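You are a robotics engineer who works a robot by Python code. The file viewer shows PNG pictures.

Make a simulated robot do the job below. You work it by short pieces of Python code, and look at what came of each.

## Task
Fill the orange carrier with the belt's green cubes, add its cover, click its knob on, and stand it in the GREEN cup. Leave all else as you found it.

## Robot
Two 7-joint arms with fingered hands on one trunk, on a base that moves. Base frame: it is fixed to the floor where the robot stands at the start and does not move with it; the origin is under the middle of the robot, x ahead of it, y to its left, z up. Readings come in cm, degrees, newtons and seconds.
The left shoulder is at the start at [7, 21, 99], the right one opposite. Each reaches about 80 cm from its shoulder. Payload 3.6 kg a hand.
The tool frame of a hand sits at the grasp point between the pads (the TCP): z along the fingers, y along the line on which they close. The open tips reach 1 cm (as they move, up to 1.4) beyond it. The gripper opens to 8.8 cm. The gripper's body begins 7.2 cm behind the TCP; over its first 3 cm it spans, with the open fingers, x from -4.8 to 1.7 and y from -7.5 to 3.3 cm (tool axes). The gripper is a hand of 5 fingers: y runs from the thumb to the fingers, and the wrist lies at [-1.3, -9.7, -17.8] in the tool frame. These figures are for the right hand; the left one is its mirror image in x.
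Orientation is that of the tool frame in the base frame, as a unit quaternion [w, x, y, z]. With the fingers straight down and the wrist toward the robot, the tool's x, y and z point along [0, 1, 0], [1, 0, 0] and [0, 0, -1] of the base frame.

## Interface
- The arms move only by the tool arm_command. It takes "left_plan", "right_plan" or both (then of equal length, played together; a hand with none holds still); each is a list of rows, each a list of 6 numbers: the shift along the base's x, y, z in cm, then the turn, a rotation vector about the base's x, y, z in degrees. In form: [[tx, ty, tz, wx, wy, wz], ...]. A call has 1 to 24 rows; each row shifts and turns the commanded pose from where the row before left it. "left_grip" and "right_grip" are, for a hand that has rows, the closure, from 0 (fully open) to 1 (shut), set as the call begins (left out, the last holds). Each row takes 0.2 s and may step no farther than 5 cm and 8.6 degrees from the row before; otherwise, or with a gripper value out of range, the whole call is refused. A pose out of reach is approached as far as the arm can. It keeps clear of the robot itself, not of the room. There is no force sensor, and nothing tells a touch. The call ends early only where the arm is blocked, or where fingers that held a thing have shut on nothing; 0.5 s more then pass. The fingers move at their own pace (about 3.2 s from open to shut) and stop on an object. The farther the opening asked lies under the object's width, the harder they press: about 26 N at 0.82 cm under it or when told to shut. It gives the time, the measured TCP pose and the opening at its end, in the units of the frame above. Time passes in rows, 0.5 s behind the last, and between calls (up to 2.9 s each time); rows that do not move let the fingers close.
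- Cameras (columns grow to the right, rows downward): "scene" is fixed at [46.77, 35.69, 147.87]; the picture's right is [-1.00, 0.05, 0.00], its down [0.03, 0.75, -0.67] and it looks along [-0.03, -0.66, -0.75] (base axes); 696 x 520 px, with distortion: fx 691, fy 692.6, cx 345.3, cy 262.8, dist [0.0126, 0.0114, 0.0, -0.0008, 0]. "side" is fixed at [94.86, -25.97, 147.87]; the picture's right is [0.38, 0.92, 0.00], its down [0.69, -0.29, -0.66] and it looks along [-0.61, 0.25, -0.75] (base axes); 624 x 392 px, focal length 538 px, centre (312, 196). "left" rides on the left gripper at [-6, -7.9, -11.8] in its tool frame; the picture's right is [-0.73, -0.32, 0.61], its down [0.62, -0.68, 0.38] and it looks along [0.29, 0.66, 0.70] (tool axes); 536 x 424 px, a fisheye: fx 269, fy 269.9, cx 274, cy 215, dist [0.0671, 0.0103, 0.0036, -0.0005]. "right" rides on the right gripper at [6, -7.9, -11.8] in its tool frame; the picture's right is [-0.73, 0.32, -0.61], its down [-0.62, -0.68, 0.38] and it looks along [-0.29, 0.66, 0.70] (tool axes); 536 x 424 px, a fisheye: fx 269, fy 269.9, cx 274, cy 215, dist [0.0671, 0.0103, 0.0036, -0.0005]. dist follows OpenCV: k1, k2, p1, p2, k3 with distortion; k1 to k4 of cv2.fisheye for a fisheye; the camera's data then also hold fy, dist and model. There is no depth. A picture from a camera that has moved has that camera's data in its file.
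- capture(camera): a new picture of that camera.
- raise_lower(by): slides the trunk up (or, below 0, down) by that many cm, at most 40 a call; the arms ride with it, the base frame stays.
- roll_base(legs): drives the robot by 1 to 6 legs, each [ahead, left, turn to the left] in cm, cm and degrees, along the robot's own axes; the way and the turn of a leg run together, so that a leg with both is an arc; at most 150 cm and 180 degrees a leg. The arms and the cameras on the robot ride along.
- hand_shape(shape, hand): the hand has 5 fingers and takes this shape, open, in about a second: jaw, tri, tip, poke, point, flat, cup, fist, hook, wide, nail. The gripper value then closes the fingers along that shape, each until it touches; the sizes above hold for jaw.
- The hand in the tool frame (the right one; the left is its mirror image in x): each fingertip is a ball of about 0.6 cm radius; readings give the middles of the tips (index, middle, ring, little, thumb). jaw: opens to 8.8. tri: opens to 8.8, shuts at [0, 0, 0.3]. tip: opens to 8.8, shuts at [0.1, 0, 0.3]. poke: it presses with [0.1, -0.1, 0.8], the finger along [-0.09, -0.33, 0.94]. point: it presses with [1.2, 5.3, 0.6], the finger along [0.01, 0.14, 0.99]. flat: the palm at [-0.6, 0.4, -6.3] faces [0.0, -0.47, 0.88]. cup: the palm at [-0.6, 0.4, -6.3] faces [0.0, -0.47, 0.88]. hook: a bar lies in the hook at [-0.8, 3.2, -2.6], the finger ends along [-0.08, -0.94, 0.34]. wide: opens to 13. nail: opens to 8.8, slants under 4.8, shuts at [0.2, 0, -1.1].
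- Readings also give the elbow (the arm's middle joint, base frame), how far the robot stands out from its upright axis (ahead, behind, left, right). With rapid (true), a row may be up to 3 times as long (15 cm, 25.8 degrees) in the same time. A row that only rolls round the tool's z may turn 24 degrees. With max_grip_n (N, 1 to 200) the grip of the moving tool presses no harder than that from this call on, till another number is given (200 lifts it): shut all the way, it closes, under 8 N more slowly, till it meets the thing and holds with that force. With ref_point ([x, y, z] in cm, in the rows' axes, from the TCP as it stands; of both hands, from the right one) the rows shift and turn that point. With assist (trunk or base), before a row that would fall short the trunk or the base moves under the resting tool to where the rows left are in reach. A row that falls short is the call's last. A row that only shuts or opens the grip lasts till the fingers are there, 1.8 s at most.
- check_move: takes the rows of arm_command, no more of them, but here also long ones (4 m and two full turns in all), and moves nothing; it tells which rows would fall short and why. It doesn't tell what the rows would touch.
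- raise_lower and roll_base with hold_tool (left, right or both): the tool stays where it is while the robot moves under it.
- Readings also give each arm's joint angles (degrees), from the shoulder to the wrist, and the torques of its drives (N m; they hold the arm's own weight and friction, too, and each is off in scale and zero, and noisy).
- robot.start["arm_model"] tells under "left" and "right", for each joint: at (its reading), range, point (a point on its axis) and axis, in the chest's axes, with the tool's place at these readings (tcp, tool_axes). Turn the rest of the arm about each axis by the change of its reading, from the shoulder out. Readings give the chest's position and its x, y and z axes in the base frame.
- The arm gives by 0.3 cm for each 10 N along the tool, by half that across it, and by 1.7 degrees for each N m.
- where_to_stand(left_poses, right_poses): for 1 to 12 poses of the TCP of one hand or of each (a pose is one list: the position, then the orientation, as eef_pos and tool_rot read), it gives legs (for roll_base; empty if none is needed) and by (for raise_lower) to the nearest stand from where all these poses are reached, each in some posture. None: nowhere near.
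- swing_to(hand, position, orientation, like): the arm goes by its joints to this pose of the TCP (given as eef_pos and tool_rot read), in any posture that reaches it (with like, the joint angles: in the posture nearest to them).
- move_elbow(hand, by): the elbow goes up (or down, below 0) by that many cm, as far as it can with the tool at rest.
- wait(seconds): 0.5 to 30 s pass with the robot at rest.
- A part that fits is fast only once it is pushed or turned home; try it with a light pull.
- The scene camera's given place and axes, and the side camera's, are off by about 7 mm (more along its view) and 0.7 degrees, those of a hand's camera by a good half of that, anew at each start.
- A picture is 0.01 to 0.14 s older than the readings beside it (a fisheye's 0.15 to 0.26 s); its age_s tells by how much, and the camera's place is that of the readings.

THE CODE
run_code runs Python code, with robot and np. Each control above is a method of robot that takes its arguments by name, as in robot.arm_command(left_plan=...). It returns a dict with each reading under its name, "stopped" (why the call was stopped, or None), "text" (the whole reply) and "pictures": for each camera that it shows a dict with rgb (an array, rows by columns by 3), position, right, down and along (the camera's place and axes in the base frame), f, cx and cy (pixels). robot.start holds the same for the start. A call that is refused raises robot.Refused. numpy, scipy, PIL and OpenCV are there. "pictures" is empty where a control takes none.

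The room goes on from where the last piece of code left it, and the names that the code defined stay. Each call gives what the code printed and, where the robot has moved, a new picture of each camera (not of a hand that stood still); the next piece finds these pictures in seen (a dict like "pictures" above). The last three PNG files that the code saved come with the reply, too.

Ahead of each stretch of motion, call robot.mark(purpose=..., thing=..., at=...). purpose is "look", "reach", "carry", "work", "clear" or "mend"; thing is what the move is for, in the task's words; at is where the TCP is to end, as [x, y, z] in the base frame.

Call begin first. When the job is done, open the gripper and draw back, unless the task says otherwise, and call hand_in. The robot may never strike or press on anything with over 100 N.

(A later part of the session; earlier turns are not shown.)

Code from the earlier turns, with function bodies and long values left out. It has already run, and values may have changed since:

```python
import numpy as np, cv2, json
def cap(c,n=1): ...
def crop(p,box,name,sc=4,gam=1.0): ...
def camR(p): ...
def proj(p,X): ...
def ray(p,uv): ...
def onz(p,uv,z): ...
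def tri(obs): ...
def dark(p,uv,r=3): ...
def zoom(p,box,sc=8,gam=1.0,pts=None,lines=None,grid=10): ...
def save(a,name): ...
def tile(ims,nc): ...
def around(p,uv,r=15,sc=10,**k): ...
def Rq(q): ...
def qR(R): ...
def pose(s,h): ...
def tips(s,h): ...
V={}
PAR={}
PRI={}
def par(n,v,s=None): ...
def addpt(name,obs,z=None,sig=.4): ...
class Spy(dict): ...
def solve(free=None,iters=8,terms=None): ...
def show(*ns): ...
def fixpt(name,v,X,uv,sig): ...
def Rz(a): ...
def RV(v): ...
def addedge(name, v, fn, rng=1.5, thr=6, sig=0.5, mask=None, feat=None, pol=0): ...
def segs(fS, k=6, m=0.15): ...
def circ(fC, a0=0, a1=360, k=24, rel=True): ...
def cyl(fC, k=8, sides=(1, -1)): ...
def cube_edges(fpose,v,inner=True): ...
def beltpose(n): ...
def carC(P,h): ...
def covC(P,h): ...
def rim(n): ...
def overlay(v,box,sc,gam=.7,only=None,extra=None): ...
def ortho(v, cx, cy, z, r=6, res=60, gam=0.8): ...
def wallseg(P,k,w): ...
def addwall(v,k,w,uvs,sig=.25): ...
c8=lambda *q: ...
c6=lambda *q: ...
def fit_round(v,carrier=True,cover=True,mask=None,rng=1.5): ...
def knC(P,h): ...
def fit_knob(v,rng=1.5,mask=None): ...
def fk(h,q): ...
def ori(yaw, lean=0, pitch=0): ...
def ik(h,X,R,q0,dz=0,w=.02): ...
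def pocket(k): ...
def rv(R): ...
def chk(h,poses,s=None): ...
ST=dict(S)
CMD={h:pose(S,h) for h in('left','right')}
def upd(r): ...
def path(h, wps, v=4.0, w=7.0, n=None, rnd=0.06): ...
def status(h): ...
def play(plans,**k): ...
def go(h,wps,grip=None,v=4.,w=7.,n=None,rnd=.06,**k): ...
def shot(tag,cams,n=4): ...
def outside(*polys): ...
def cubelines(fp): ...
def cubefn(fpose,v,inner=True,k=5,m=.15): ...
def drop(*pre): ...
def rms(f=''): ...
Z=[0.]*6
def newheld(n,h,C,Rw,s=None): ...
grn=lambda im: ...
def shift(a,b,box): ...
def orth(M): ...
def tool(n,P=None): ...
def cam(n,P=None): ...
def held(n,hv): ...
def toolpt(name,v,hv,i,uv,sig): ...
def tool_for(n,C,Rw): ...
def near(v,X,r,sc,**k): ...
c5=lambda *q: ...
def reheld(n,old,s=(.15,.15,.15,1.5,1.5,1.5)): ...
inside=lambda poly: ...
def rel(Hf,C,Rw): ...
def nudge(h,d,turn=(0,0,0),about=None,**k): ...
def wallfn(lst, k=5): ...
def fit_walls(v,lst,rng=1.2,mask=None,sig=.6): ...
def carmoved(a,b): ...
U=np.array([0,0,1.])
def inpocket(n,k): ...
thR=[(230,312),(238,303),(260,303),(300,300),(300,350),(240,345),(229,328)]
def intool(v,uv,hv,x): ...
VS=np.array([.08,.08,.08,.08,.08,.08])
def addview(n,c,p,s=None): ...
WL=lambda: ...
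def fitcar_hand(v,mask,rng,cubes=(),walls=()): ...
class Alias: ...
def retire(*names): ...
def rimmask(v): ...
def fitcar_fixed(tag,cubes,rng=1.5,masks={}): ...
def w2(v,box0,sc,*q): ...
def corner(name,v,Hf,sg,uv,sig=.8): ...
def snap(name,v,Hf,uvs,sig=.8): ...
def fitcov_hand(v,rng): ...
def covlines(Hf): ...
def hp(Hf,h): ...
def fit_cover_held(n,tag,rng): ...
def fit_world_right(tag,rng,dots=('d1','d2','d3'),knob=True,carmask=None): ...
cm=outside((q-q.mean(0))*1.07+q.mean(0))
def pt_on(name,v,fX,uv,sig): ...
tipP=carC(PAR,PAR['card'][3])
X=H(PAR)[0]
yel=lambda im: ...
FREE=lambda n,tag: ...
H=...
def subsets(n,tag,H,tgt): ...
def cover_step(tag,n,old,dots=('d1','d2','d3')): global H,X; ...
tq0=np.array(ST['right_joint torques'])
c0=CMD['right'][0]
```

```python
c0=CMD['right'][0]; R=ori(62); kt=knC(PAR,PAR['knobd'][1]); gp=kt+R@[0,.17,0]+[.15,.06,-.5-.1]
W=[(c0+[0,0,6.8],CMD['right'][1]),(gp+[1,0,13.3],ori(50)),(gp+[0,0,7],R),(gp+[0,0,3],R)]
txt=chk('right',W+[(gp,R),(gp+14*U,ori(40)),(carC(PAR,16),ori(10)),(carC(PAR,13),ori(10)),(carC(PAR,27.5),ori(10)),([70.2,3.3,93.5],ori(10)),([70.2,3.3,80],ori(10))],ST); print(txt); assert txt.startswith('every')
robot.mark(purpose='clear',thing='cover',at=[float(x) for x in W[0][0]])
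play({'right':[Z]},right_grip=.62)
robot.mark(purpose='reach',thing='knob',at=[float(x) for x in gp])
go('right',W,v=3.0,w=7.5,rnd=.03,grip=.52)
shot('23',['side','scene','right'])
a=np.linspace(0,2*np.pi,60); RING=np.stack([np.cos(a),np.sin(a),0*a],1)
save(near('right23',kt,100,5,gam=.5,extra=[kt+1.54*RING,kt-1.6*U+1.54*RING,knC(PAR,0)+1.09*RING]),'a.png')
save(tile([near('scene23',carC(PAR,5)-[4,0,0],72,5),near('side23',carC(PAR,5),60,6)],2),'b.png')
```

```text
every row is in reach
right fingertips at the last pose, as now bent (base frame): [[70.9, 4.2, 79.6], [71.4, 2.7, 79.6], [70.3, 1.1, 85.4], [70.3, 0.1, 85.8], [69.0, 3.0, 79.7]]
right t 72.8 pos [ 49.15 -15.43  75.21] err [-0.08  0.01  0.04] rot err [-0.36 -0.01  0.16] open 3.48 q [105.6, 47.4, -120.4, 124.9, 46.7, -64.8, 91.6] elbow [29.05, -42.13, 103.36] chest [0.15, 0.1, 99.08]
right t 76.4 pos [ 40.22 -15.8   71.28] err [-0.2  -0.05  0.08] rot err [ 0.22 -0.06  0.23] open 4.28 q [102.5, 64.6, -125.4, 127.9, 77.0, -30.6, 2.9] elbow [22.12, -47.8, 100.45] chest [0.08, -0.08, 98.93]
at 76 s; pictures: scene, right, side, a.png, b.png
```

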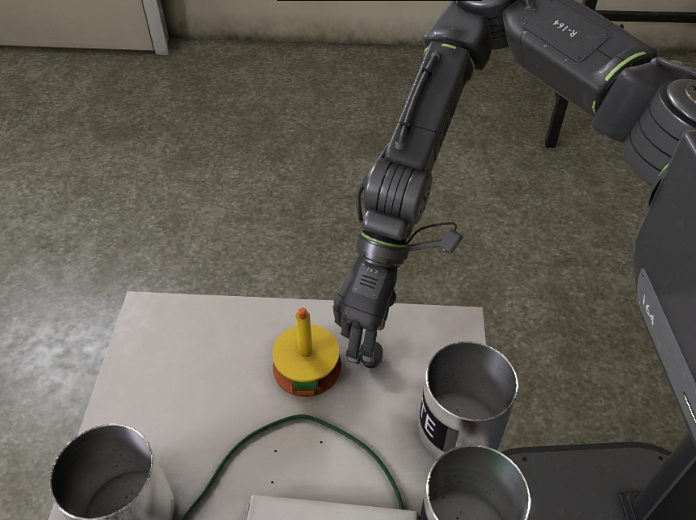

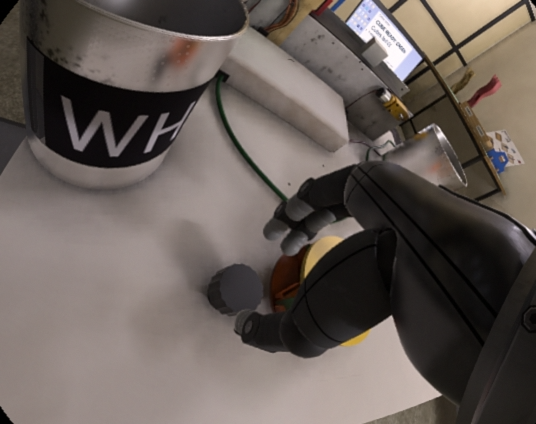

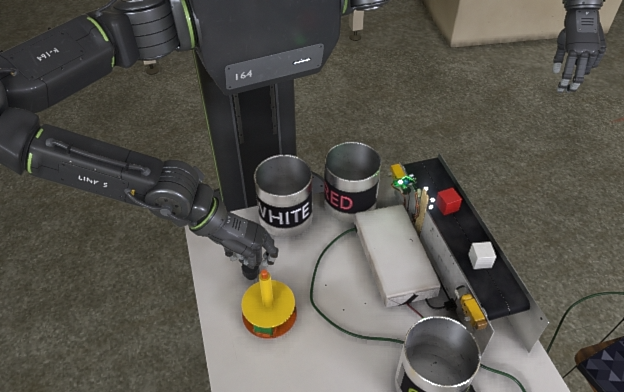

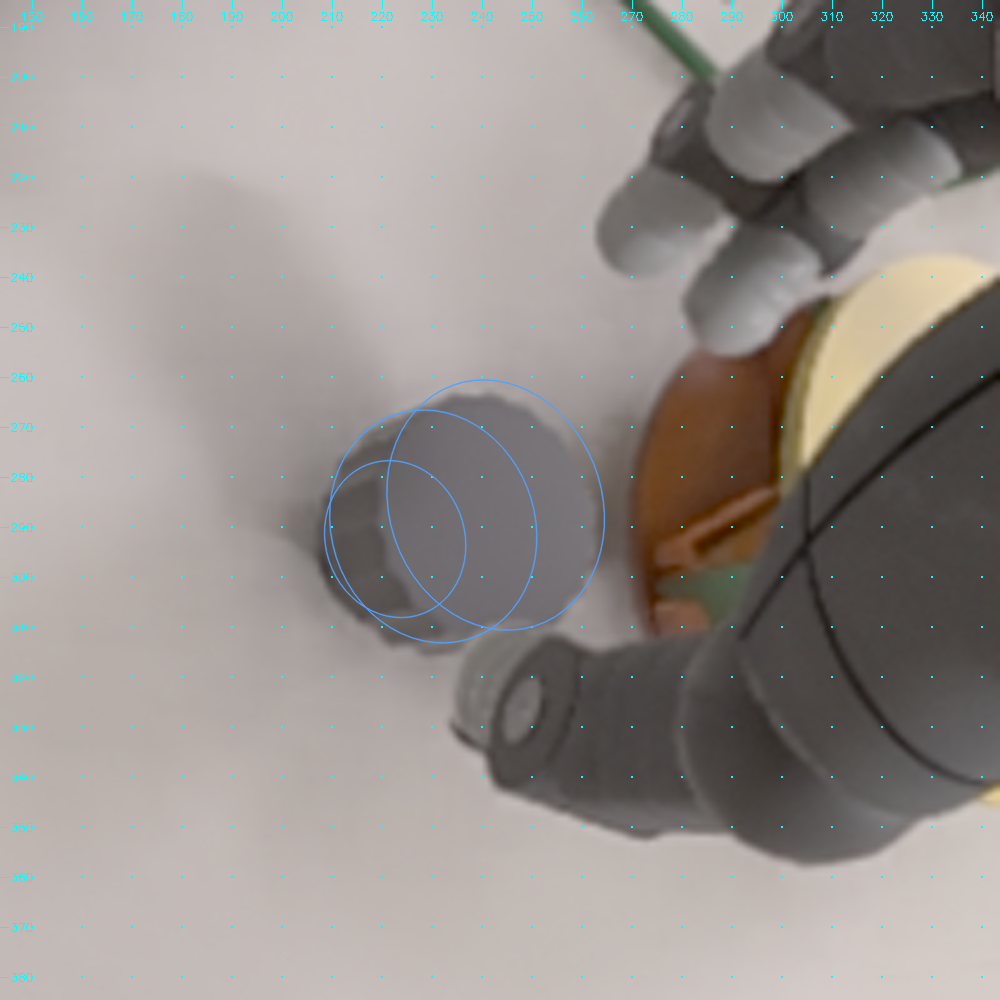

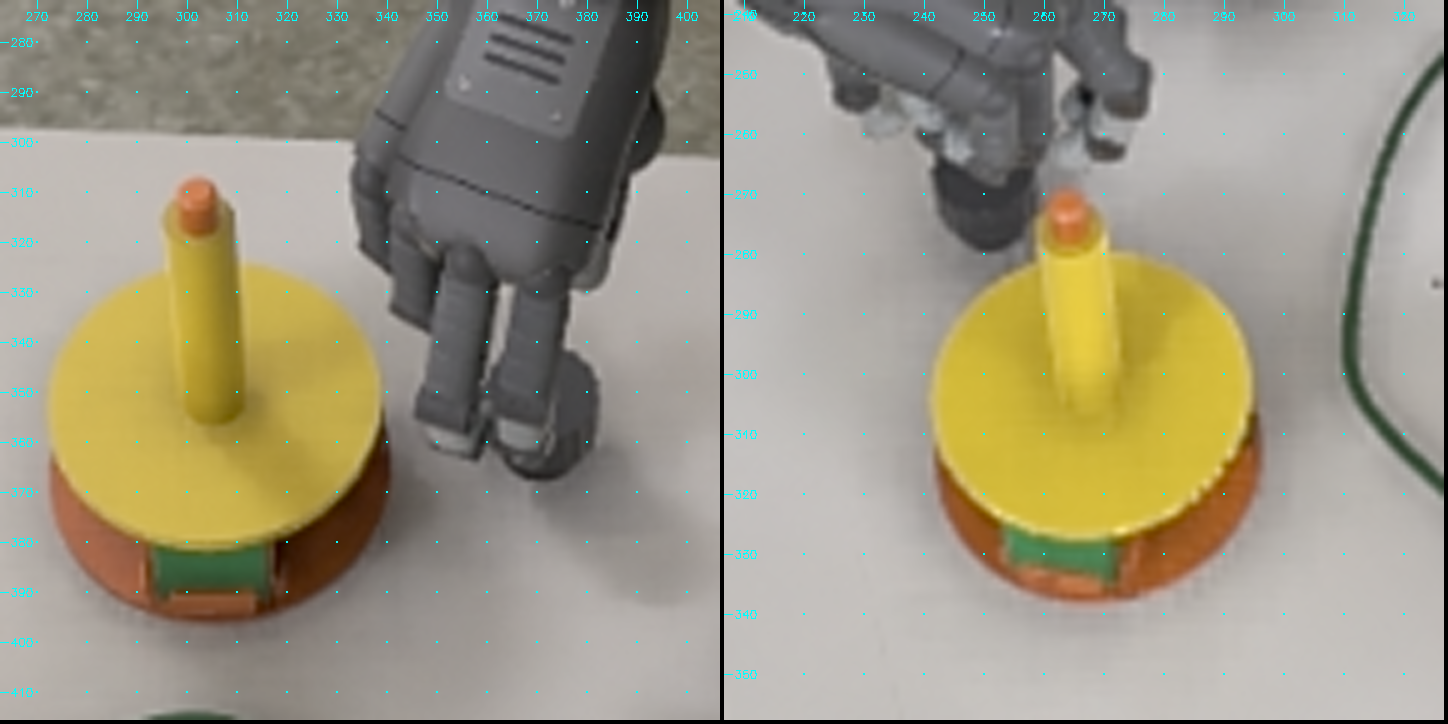

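```python
drop('HC','d1@right22','d2@right22','knT@right22','carN@right22')
retire('car','P0','P1','P2'); PRI['car']=(PAR['car'].copy(),np.array([5,5,.7]))
par('hc',3.41,.5)
def fit_asm(v,rng=1.5,m=None):
    addedge('carN',v,circ(lambda P:(carC(P,P['carb'][0]),P['card'][0]),-75,75,20),rng,mask=m)
    addedge('asF',v,circ(lambda P:(carC(P,P['hc'][0]+P['covd'][1]),P['covd'][0]),95,265,24),rng,mask=m)
    addedge('asP',v,cyl(lambda P:(carC(P,10),carC(P,11.3),P['covd'][2]),4),rng,mask=m)
    addedge('asT',v,circ(lambda P:(carC(P,P['card'][3]),.4),120,240,5),rng,mask=m)
for it in range(3):
    for vv in('right9','right10','right14'):
        for nm,a0,a1 in(('knL1',48,80),('knL2',-80,-48)): addedge(nm,vv,circ(lambda P:(knC(P,P['knobd'][1]-P['knobd'][2]),P['knobd'][0]),a0,a1,8),2.5,sig=1)
    fit_asm('scene23'); fit_asm('side23',m=lambda e:e[1]>279 or e[0]>262)
    addedge('knT','right23',circ(lambda P:(knC(P,P['knobd'][1]),P['knobd'][0]),80,280,30),4.5 if it==0 else 1.5,mask=outside(thR),sig=.8)
    addedge('knB','right23',circ(lambda P:(knC(P,0),P['knobd'][3]),-25,25,5),2.5)
    solve(free=['car','hc','v_right23','knobd'])
show('car','hc','kn','v_right23'); rms('23')
t,R=tool('right23'); print(R.T@(knC(PAR,PAR['knobd'][1])-t),t-CMD['right'][0])
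save(tile([near('right23',kt,36,8,gam=.5),near('right10',kt,41,7,gam=.5),near('scene23',carC(PAR,5),57,5),near('side23',carC(PAR,5),48,6)],2),'b.png')
```

```text
car [ 48.92 -15.6   87.08] +- [0.01 0.01 0.7 ]
card [ 4.64  0.41  0.49 12.7 ] +- [0.01 0.02 0.   0.04]
carb [0.07] +- [0.03]
knob [ 40.19 -15.96] +- [0.04 0.04]
knobd [1.55 2.76 1.55 1.09] +- [0.01 0.02 0.07 0.01]
v_right23 [ 0.04 -0.03  0.    0.07  0.16  0.09] +- [0.18 0.18 0.18 0.04 0.02 0.06]
hc [3.46] +- [0.03]
{'carN@scene23': 0.4, 'asF@scene23': 0.3, 'asP@scene23': 0.7, 'asT@scene23': 1.2, 'carN@side23': 0.5, 'asF@side23': 0.6, 'asP@side23': 0.8, 'asT@side23': 0.7, 'knT@right23': 0.4, 'knB@right23': 0.4}
[-0.05 -0.35  2.58] [-0.12  0.11  0.17]
at 76 s; pictures: b.png
```

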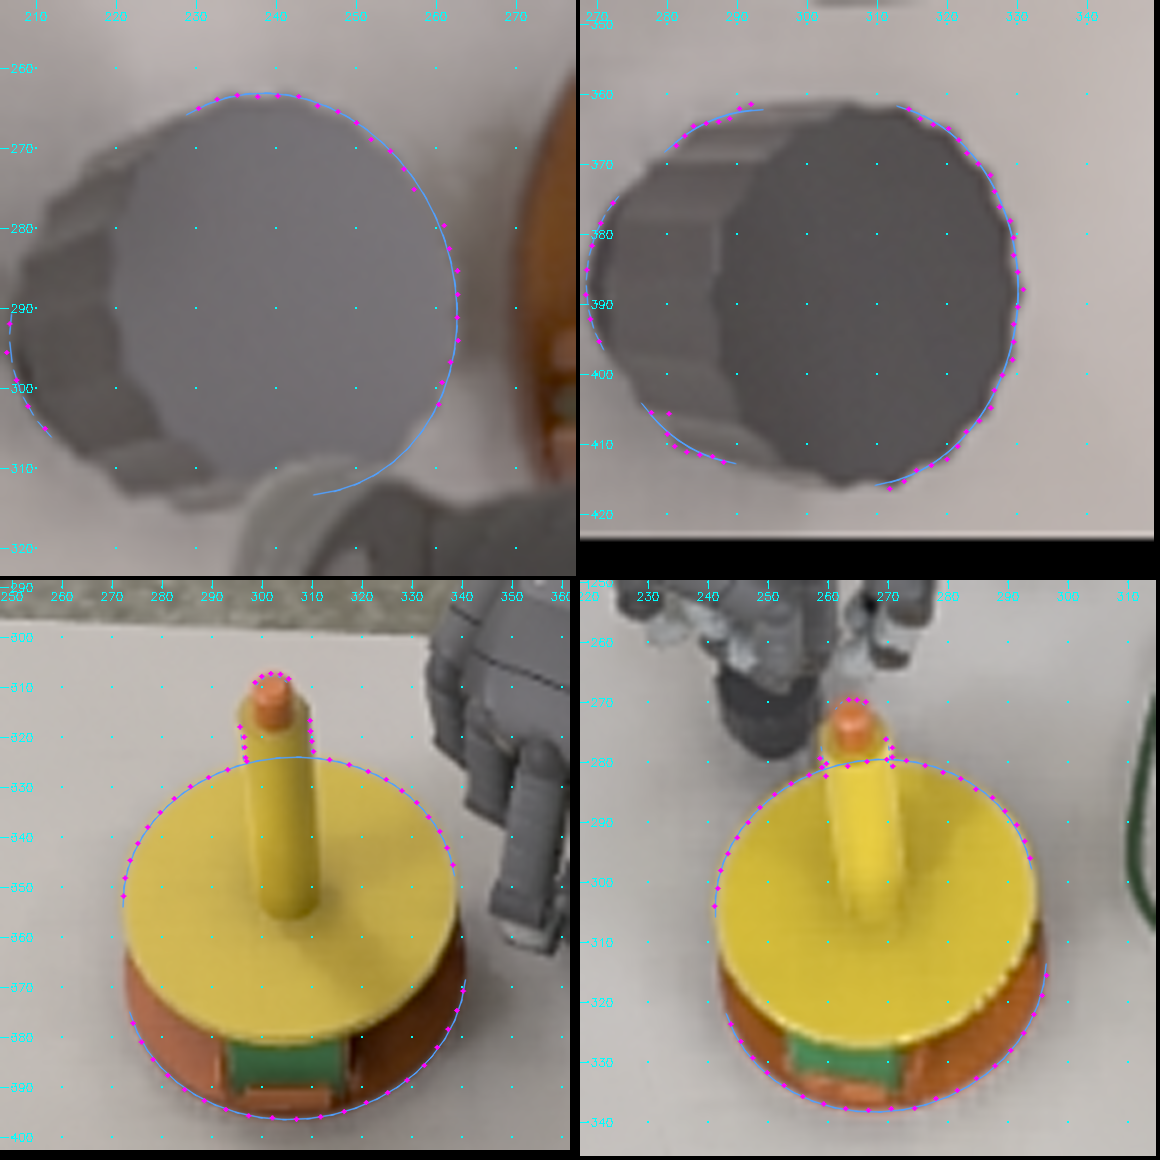

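```python
nudge('right',R@[-.03,-.17,2.98],v=1.2)
play({'right':[Z]},right_grip=1.,max_grip_n=20); print(ST['right_fingertips'])
shot('24',['scene','side','right'])
newheld('HK','right',knC(PAR,0),np.eye(3)); H=held('HK','right24')
def knlines(Hf):
    C,R=Hf(PAR); d=PAR['knobd']
    return [C+(RING*d[0]+[0,0,d[1]])@R.T,C+(RING*d[0]+[0,0,d[1]-d[2]])@R.T,C+(RING*d[3])@R.T]
save(tile([near('right24',kt,55,6,gam=.5,extra=knlines(H)),near('scene24',kt,41,8,gam=.5,extra=knlines(H)),near('side24',kt,41,8,gam=.5,extra=knlines(H))],2),'a.png')
```

```text
right t 77.4 pos [ 40.12 -15.94  68.24] err [-0.25 -0.04  0.02] rot err [ 0.22 -0.06  0.23] open 4.28 q [96.0, 63.7, -124.2, 125.5, 71.5, -28.0, 4.4] elbow [22.86, -47.51, 98.87] chest [0.08, -0.08, 98.97]
right t 79.2 pos [ 40.11 -15.95  68.23] err [-0.26 -0.05  0.01] rot err [ 0.22 -0.06  0.23] open 2.61 q [95.9, 63.8, -124.2, 125.5, 71.4, -28.0, 4.4] elbow [22.86, -47.51, 98.87] chest [0.08, -0.07, 98.97]
[[0.78, 1.52, 0.31], [-0.74, 1.71, 0.36], [-2.03, -0.6, -4.99], [-3.03, -0.71, -5.61], [-0.06, -1.97, 0.19]]
at 79 s; pictures: scene, right, side, a.png
```

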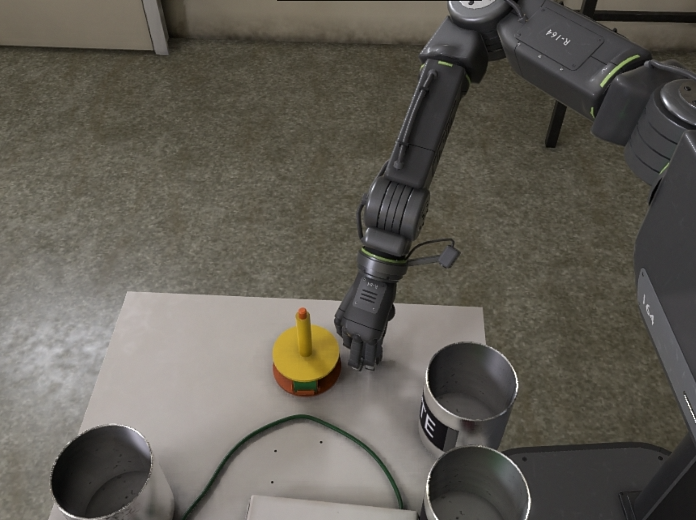

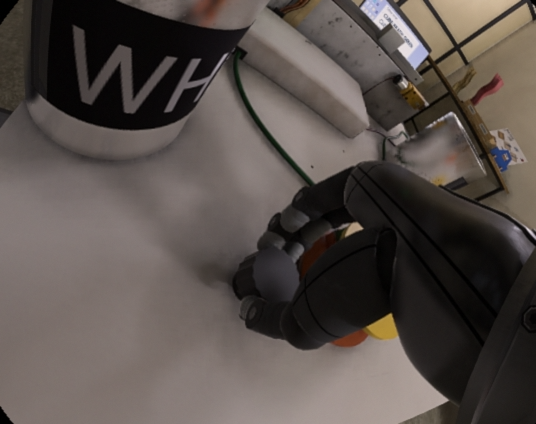

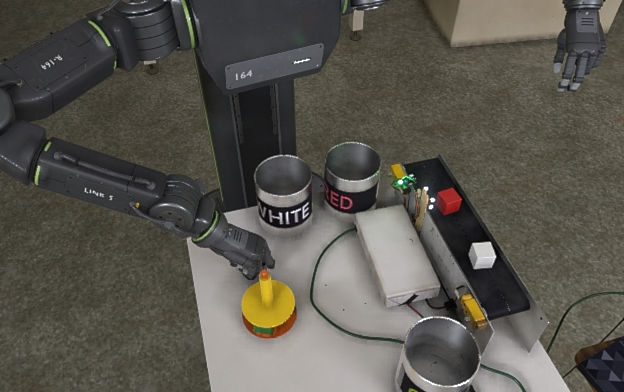

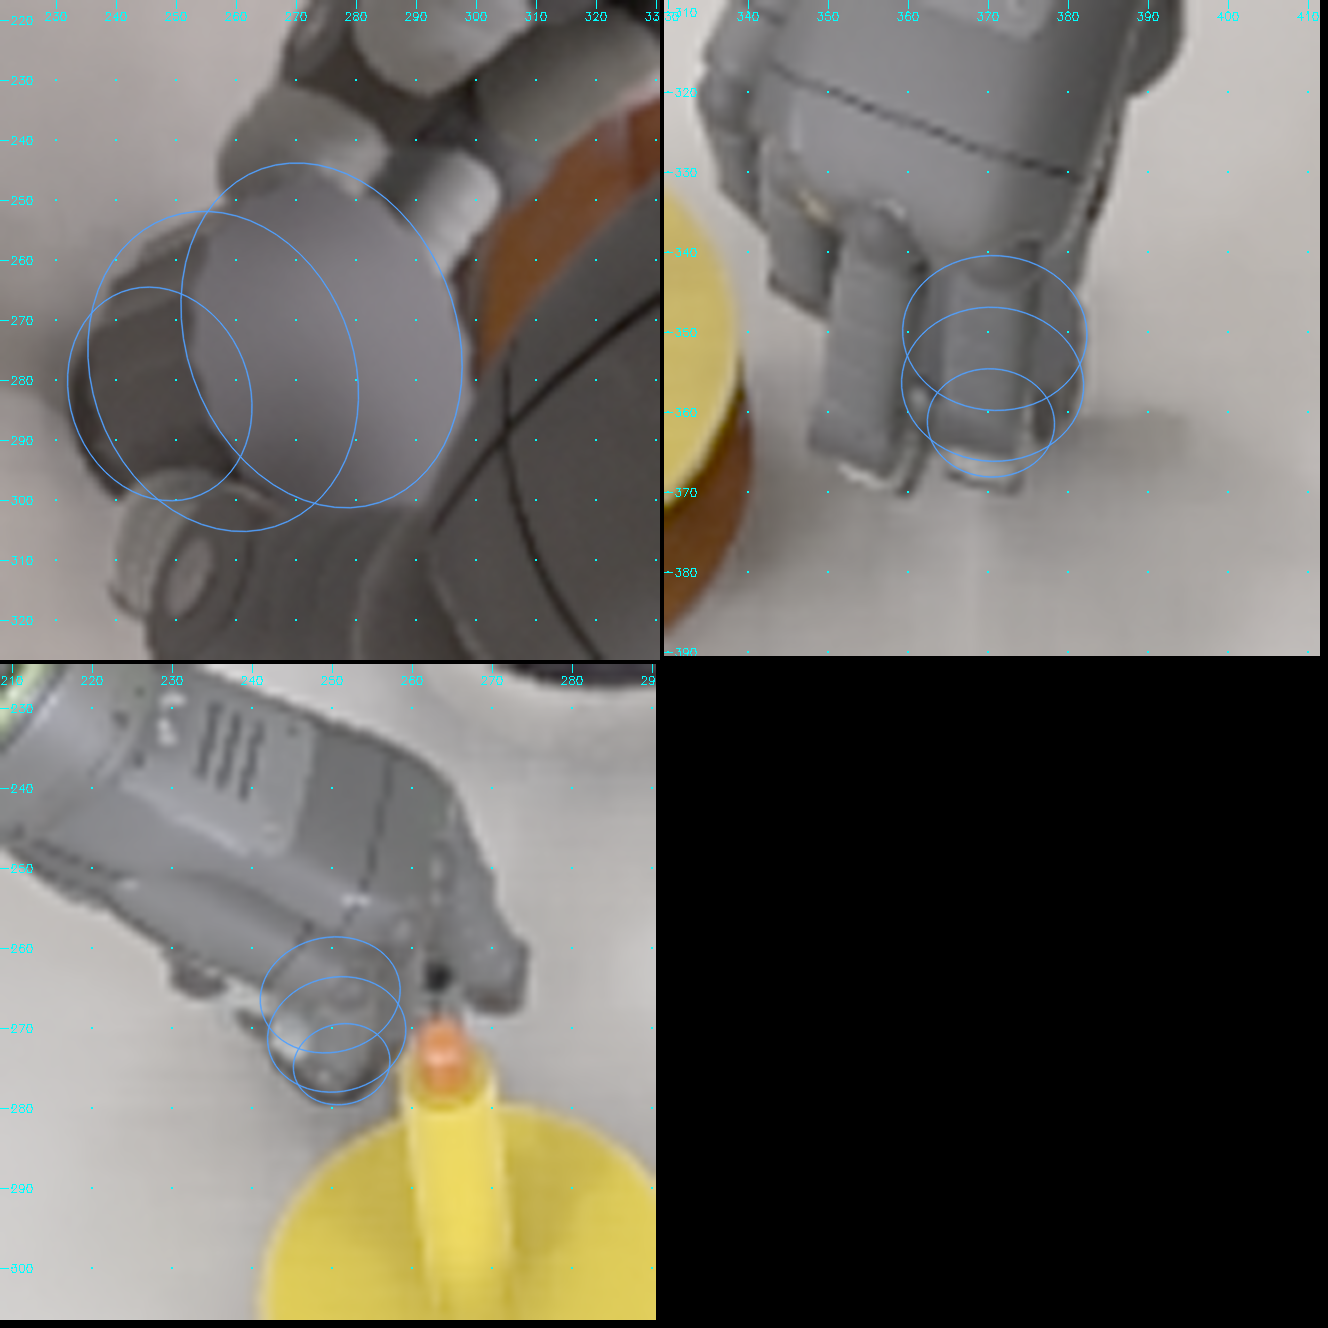

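```python
PAR['HK'][:3]+=[-.15,-.05,0]; PRI['HK']=(PAR['HK'].copy(),PRI['HK'][1])
tipP=carC(PAR,PAR['card'][3]); t,R=tool_for('HK',tipP,Rz(-62)); t=t+[.15,.03,-.12]; c0=CMD['right'][0]
robot.mark(purpose='carry',thing='knob',at=[float(x) for x in t-U])
go('right',[(c0+[0,0,3],None),([c0[0]+.8,c0[1],t[2]+2],ori(25)),(t+2.2*U,R),(t+1.1*U,R)],v=2.8,w=7.5,rnd=.04)
shot('25',['scene','side','right'],6); print(ST['right_fingertips'])
H=held('HK','right25'); X=H(PAR)[0]
save(near('right25',X-2*U,90,6,gam=.5,extra=knlines(H)),'a.png')
save(tile([near('scene25',X,32,10,gam=.5),near('side25',X,32,10,gam=.5),near('scene25',X,32,10,gam=.5,extra=knlines(H)),near('side25',X,32,10,gam=.5,extra=knlines(H))],2),'b.png')
```

```text
right t 82.3 pos [ 48.88 -15.42  81.89] err [-0.21 -0.08 -0.02] rot err [-0.06  0.06 -0.07] open 2.21 q [108.2, 51.1, -109.6, 126.1, 58.6, -70.7, 82.4] elbow [27.54, -43.36, 105.18] chest [0.23, 0.06, 99.04]
[[0.78, 1.52, 0.31], [-0.74, 1.71, 0.36], [-2.1, -0.26, -5.51], [-3.13, -0.55, -5.93], [-0.06, -1.97, 0.19]]
at 82 s; pictures: scene, right, side, a.png, b.png
```

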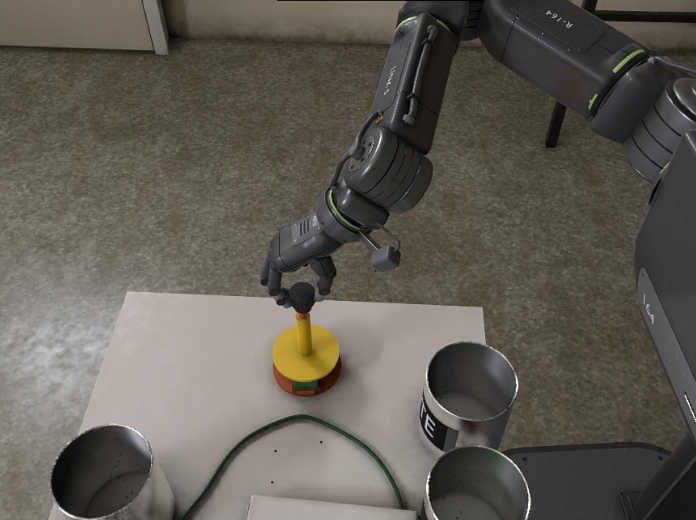

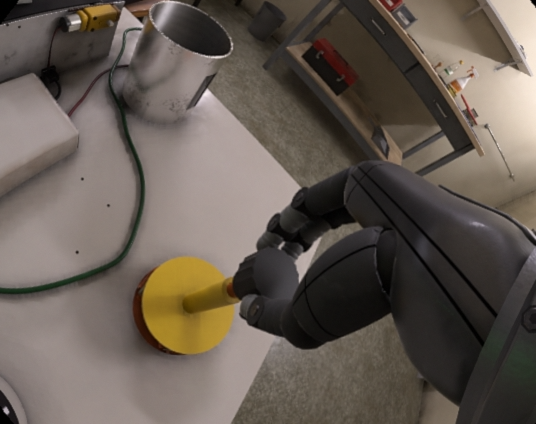

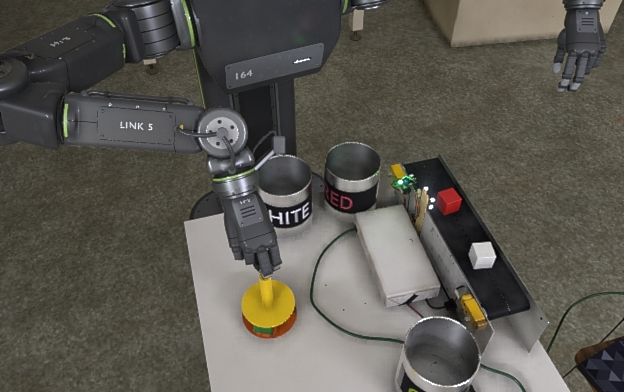

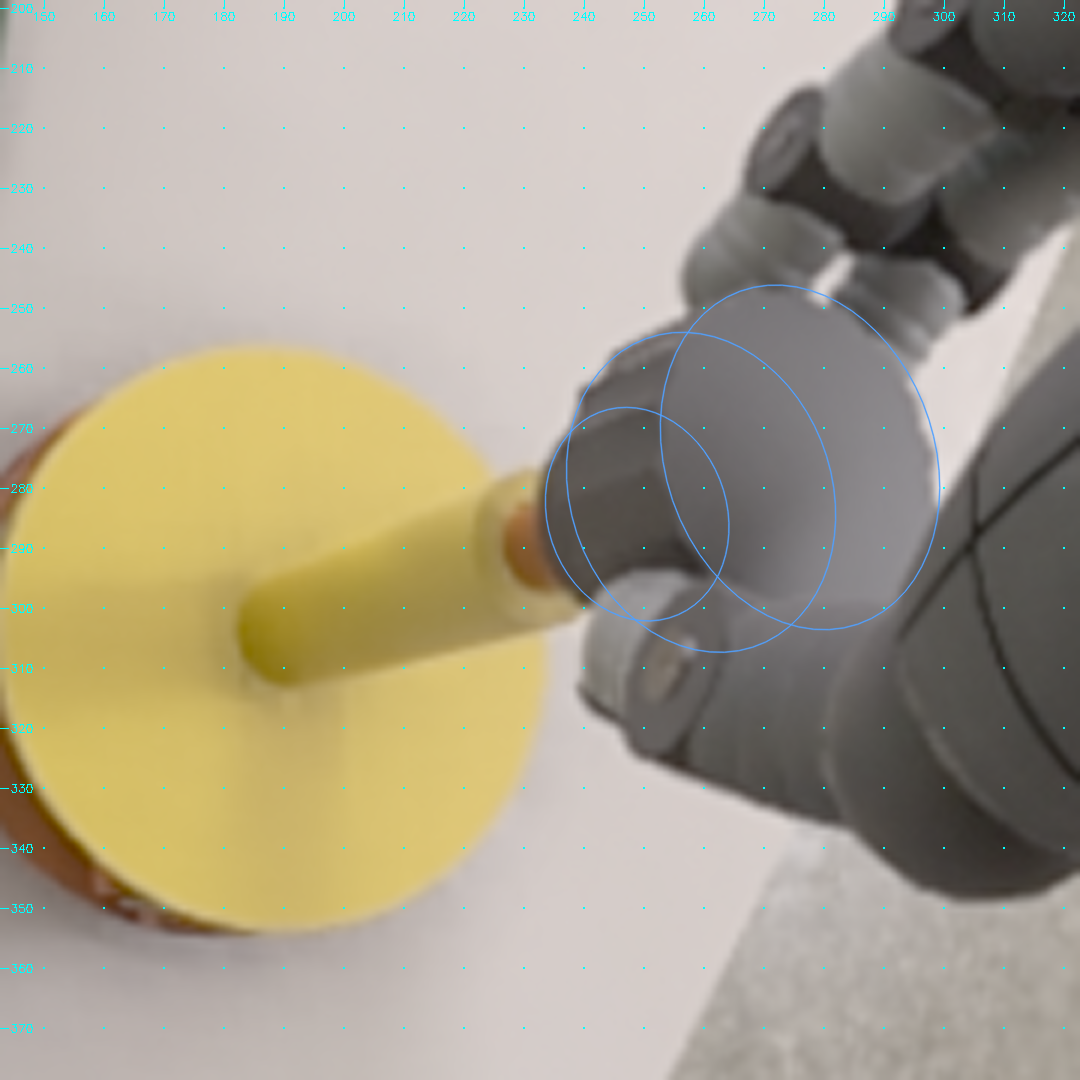

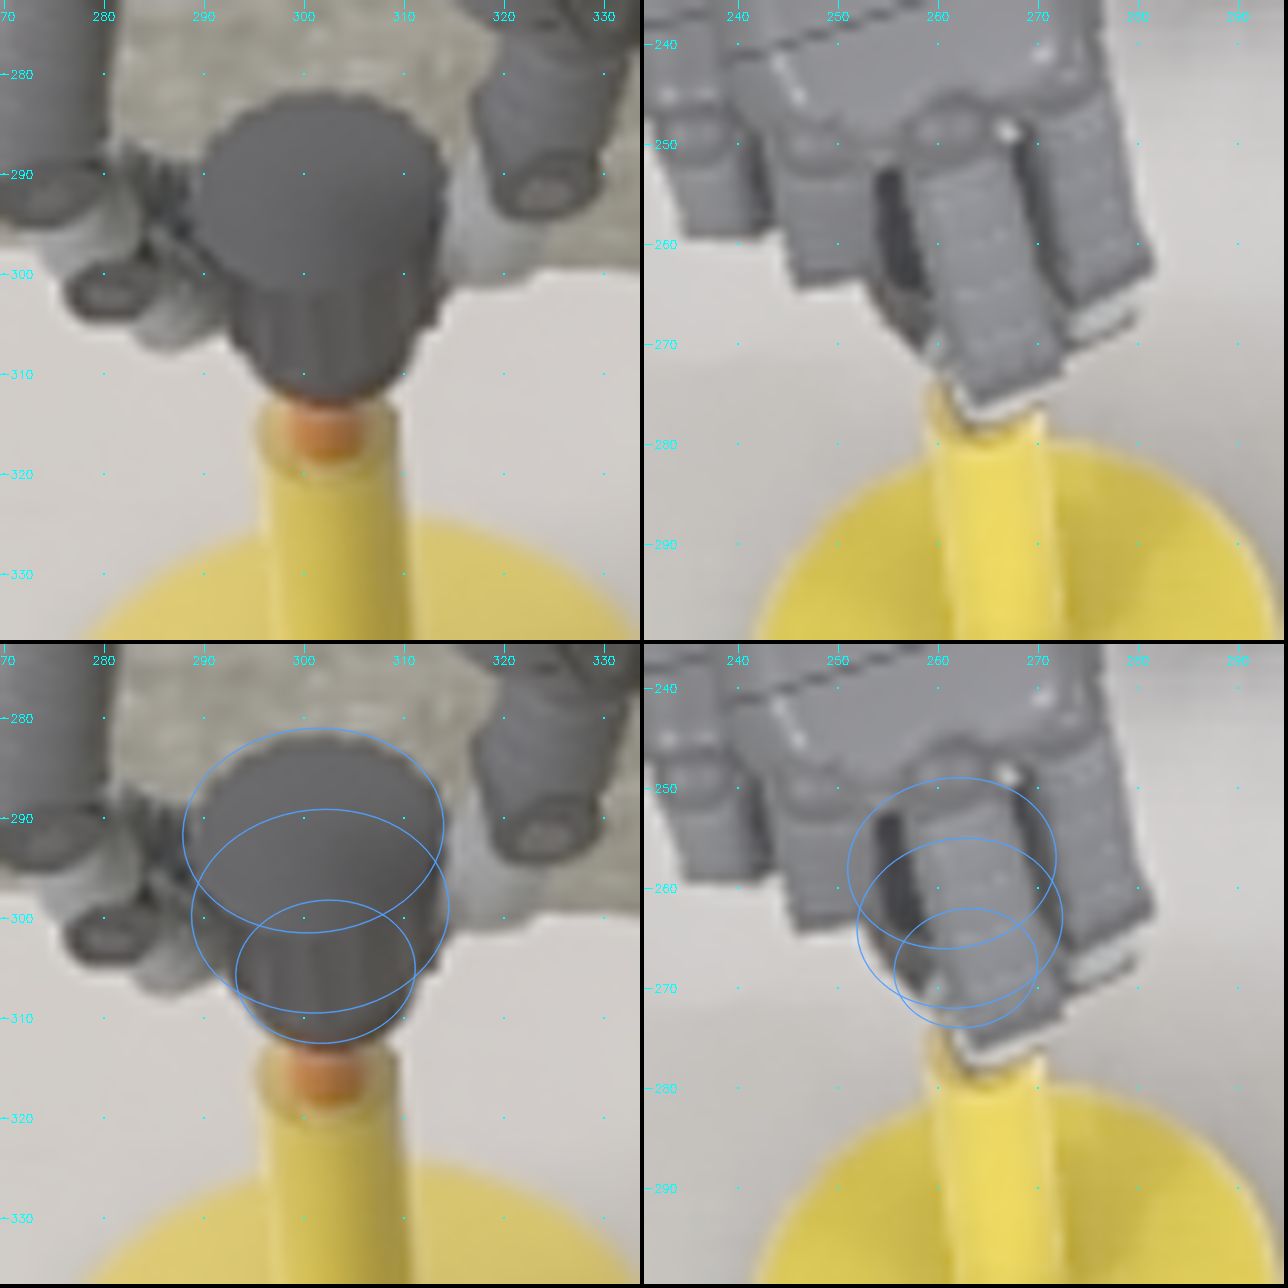

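```python
thK=outside([(237,305),(241,294),(252,290),(266,295),(292,296),(302,280),(330,280),(330,350),(237,325)])
par('kb',0,.04)
def fit_asm_hand(tag,rng):
    v='right'+tag; m=outside([(218,270),(330,240),(330,340),(236,322),(218,304)])
    for k in('d1','d2','d3'): addpt(k,{v:dark(V[v],proj(cam(v),PAR[k])[0],4)},sig=.4)
    addedge('asF',v,circ(lambda P:(carC(P,P['hc'][0]+P['covd'][1]),P['covd'][0]),0,360,36),rng,mask=m)
    addedge('asP',v,cyl(lambda P:(carC(P,5),carC(P,11.3),P['covd'][2]),10),rng*1.3,thr=5,mask=thK)
    addedge('carN',v,circ(lambda P:(carC(P,P['carb'][0]),P['card'][0]),-55,55,14),rng)
def fit_knob_held(n,tag,rng):
    Hf=held(n,'right'+tag); T=hp(Hf,lambda P:P['knobd'][1]); L=hp(Hf,lambda P:P['knobd'][1]-P['knobd'][2]); B=hp(Hf,lambda P:0)
    for c,m in(('right',thK),('scene',lambda e:e[0]>291.5 or e[1]<288),('side',lambda e:e[0]<258.3 and e[1]>264)):
        v=c+tag; b=(lambda P:P['kb'][0]) if c!='right' else (lambda P:0)
        if c!='side':
            addedge(n+'T',v,circ(lambda P,b=b:(T(P),P['knobd'][0]+b(P),Hf(P)[1]),92,268,30),rng,mask=m,thr=8,sig=.6)
            addedge(n+'Tn',v,circ(lambda P:(T(P),P['knobd'][0],Hf(P)[1]),-70,70,14),rng,mask=m,thr=3,sig=.9)
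        addedge(n+'L1',v,circ(lambda P,b=b:(L(P),P['knobd'][0]+b(P),Hf(P)[1]),45,85,8),rng,mask=m,thr=15,sig=.7)
        addedge(n+'L2',v,circ(lambda P,b=b:(L(P),P['knobd'][0]+b(P),Hf(P)[1]),-85,-45,8),rng,mask=m,thr=15,sig=.7)
        addedge(n+'B',v,circ(lambda P,b=b:(B(P),P['knobd'][3]+b(P),Hf(P)[1]),*((-40,40,10) if c=='right' else(-60,60,12))),rng,mask=m,thr=10,sig=.5)
    return Hf
def knob_step(tag,n,old,s=(.15,.15,.15,2,2,.01),rng0=2.2,free=()):
    global H,X
    reheld(n,old,s)
    for it in range(4):
        fit_asm_hand(tag,3 if it==0 else 1.5)
        if it==0: solve(free=['v_right'+tag])
        H=fit_knob_held(n,tag,rng0 if it==0 else 1.5); solve(free=[n,'v_right'+tag,'kb',*free],terms=lambda k:k.endswith(tag))
    show(n,'v_right'+tag,'kb'); rms(tag); X,Q=H(PAR); print('offset',X-carC(PAR,PAR['card'][3]),'axis(deg)',np.degrees(Q[:2,2]))
    save(near('right'+tag,X-2*U,90,6,gam=.5),'a.png')
    save(tile([near('scene'+tag,X,32,10,gam=.5),near('side'+tag,X,32,10,gam=.5)],2),'b.png')
    return X-carC(PAR,PAR['card'][3]),Q[:,2]
o,ax=knob_step('25','HK1','HK')
```

```text
v_right25 [-0.02 -0.07  0.12  0.07  0.09 -0.01] +- [0.08 0.09 0.1  0.02 0.02 0.03]
kb [0.] +- [0.01]
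HK1 [-0.11 -0.18  2.11  0.32  1.69 -0.  ] +- [0.02 0.02 0.03 0.69 0.42 0.01]
{'d1@right25': 0.3, 'd2@right25': 0.3, 'd3@right25': 0.4, 'asF@right25': 0.8, 'asP@right25': 0.9, 'carN@right25': 0.5, 'HK1T@right25': 1.1, 'HK1Tn@right25': 0.3, 'HK1L2@right25': 0.8, 'HK1B@right25': 0.3, 'HK1T@scene25': 0.4, 'HK1Tn@scene25': 0.5, 'HK1L1@scene25': 0.3, 'HK1L2@scene25': 0.3, 'HK1B@scene25': 0.3, 'HK1L2@side25': 0.2, 'HK1B@side25': 0.9}
offset [-0.14  0.15  1.03] axis(deg) [ 0.5  -1.57]
at 82 s; pictures: a.png, b.png
```

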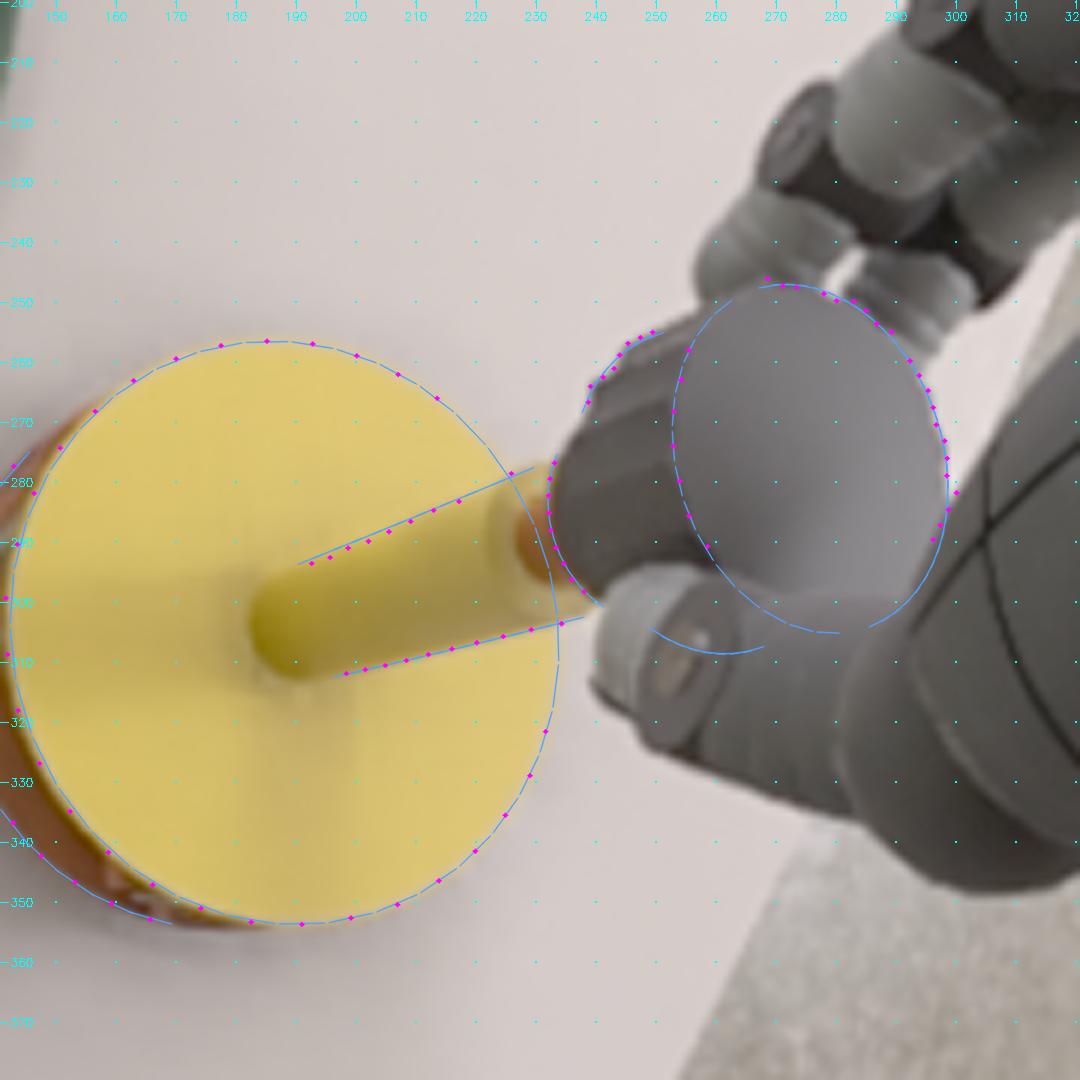

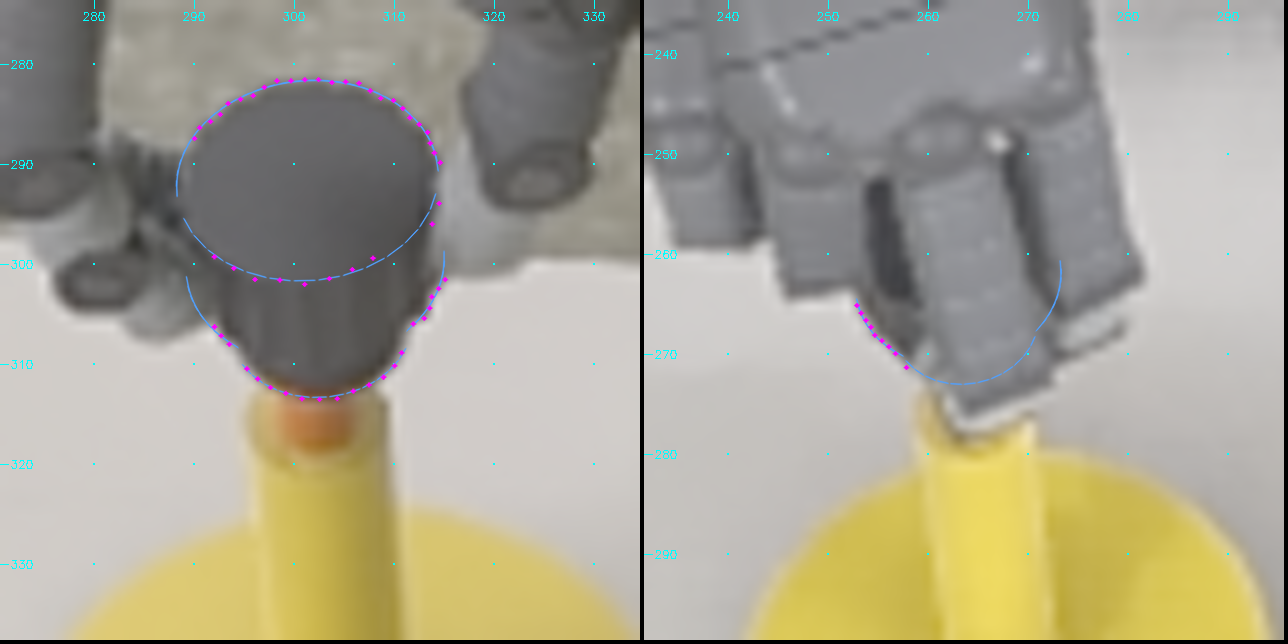

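```python
nudge('right',[.14,-.14,-.8],(-1.3,-.4,0),about=X,n=3)
shot('26',['scene','side','right'],6)
o,ax=knob_step('26','HK2','HK1',(.05,.05,.05,.7,.7,.01)); print(ST['right_joint torques'])
```

```text
right t 83.4 pos [ 49.09 -15.31  81.14] err [-0.13  0.13  0.03] rot err [-0.13 -0.27  0.09] open 2.28 q [107.2, 50.4, -110.2, 126.2, 56.2, -71.2, 83.4] elbow [27.79, -42.95, 104.56] chest [0.23, 0.06, 99.04]
kb [0.01] +- [0.01]
v_right26 [ 0.31  0.27  0.02  0.01 -0.03  0.04] +- [0.08 0.1  0.1  0.02 0.02 0.03]
HK2 [-0.11 -0.16  2.12  0.42  1.76 -0.  ] +- [0.02 0.02 0.02 0.5  0.38 0.01]
{'d1@right26': 0.4, 'd2@right26': 0.3, 'd3@right26': 0.6, 'asF@right26': 0.9, 'asP@right26': 0.9, 'carN@right26': 1.0, 'HK2T@right26': 1.1, 'HK2Tn@right26': 0.5, 'HK2L2@right26': 0.7, 'HK2B@right26': 0.7, 'HK2T@scene26': 0.3, 'HK2Tn@scene26': 0.5, 'HK2L1@scene26': 0.2, 'HK2L2@scene26': 0.2, 'HK2B@scene26': 0.7, 'HK2L2@side26': 0.5, 'HK2B@side26': 1.4}
offset [0.05 0.1  0.32] axis(deg) [ 0.05 -0.63]
[11.36, -2.79, 8.12, 0.2, -0.51, -0.05, 0.12]
at 83 s; pictures: scene, right, side, a.png, b.png
```

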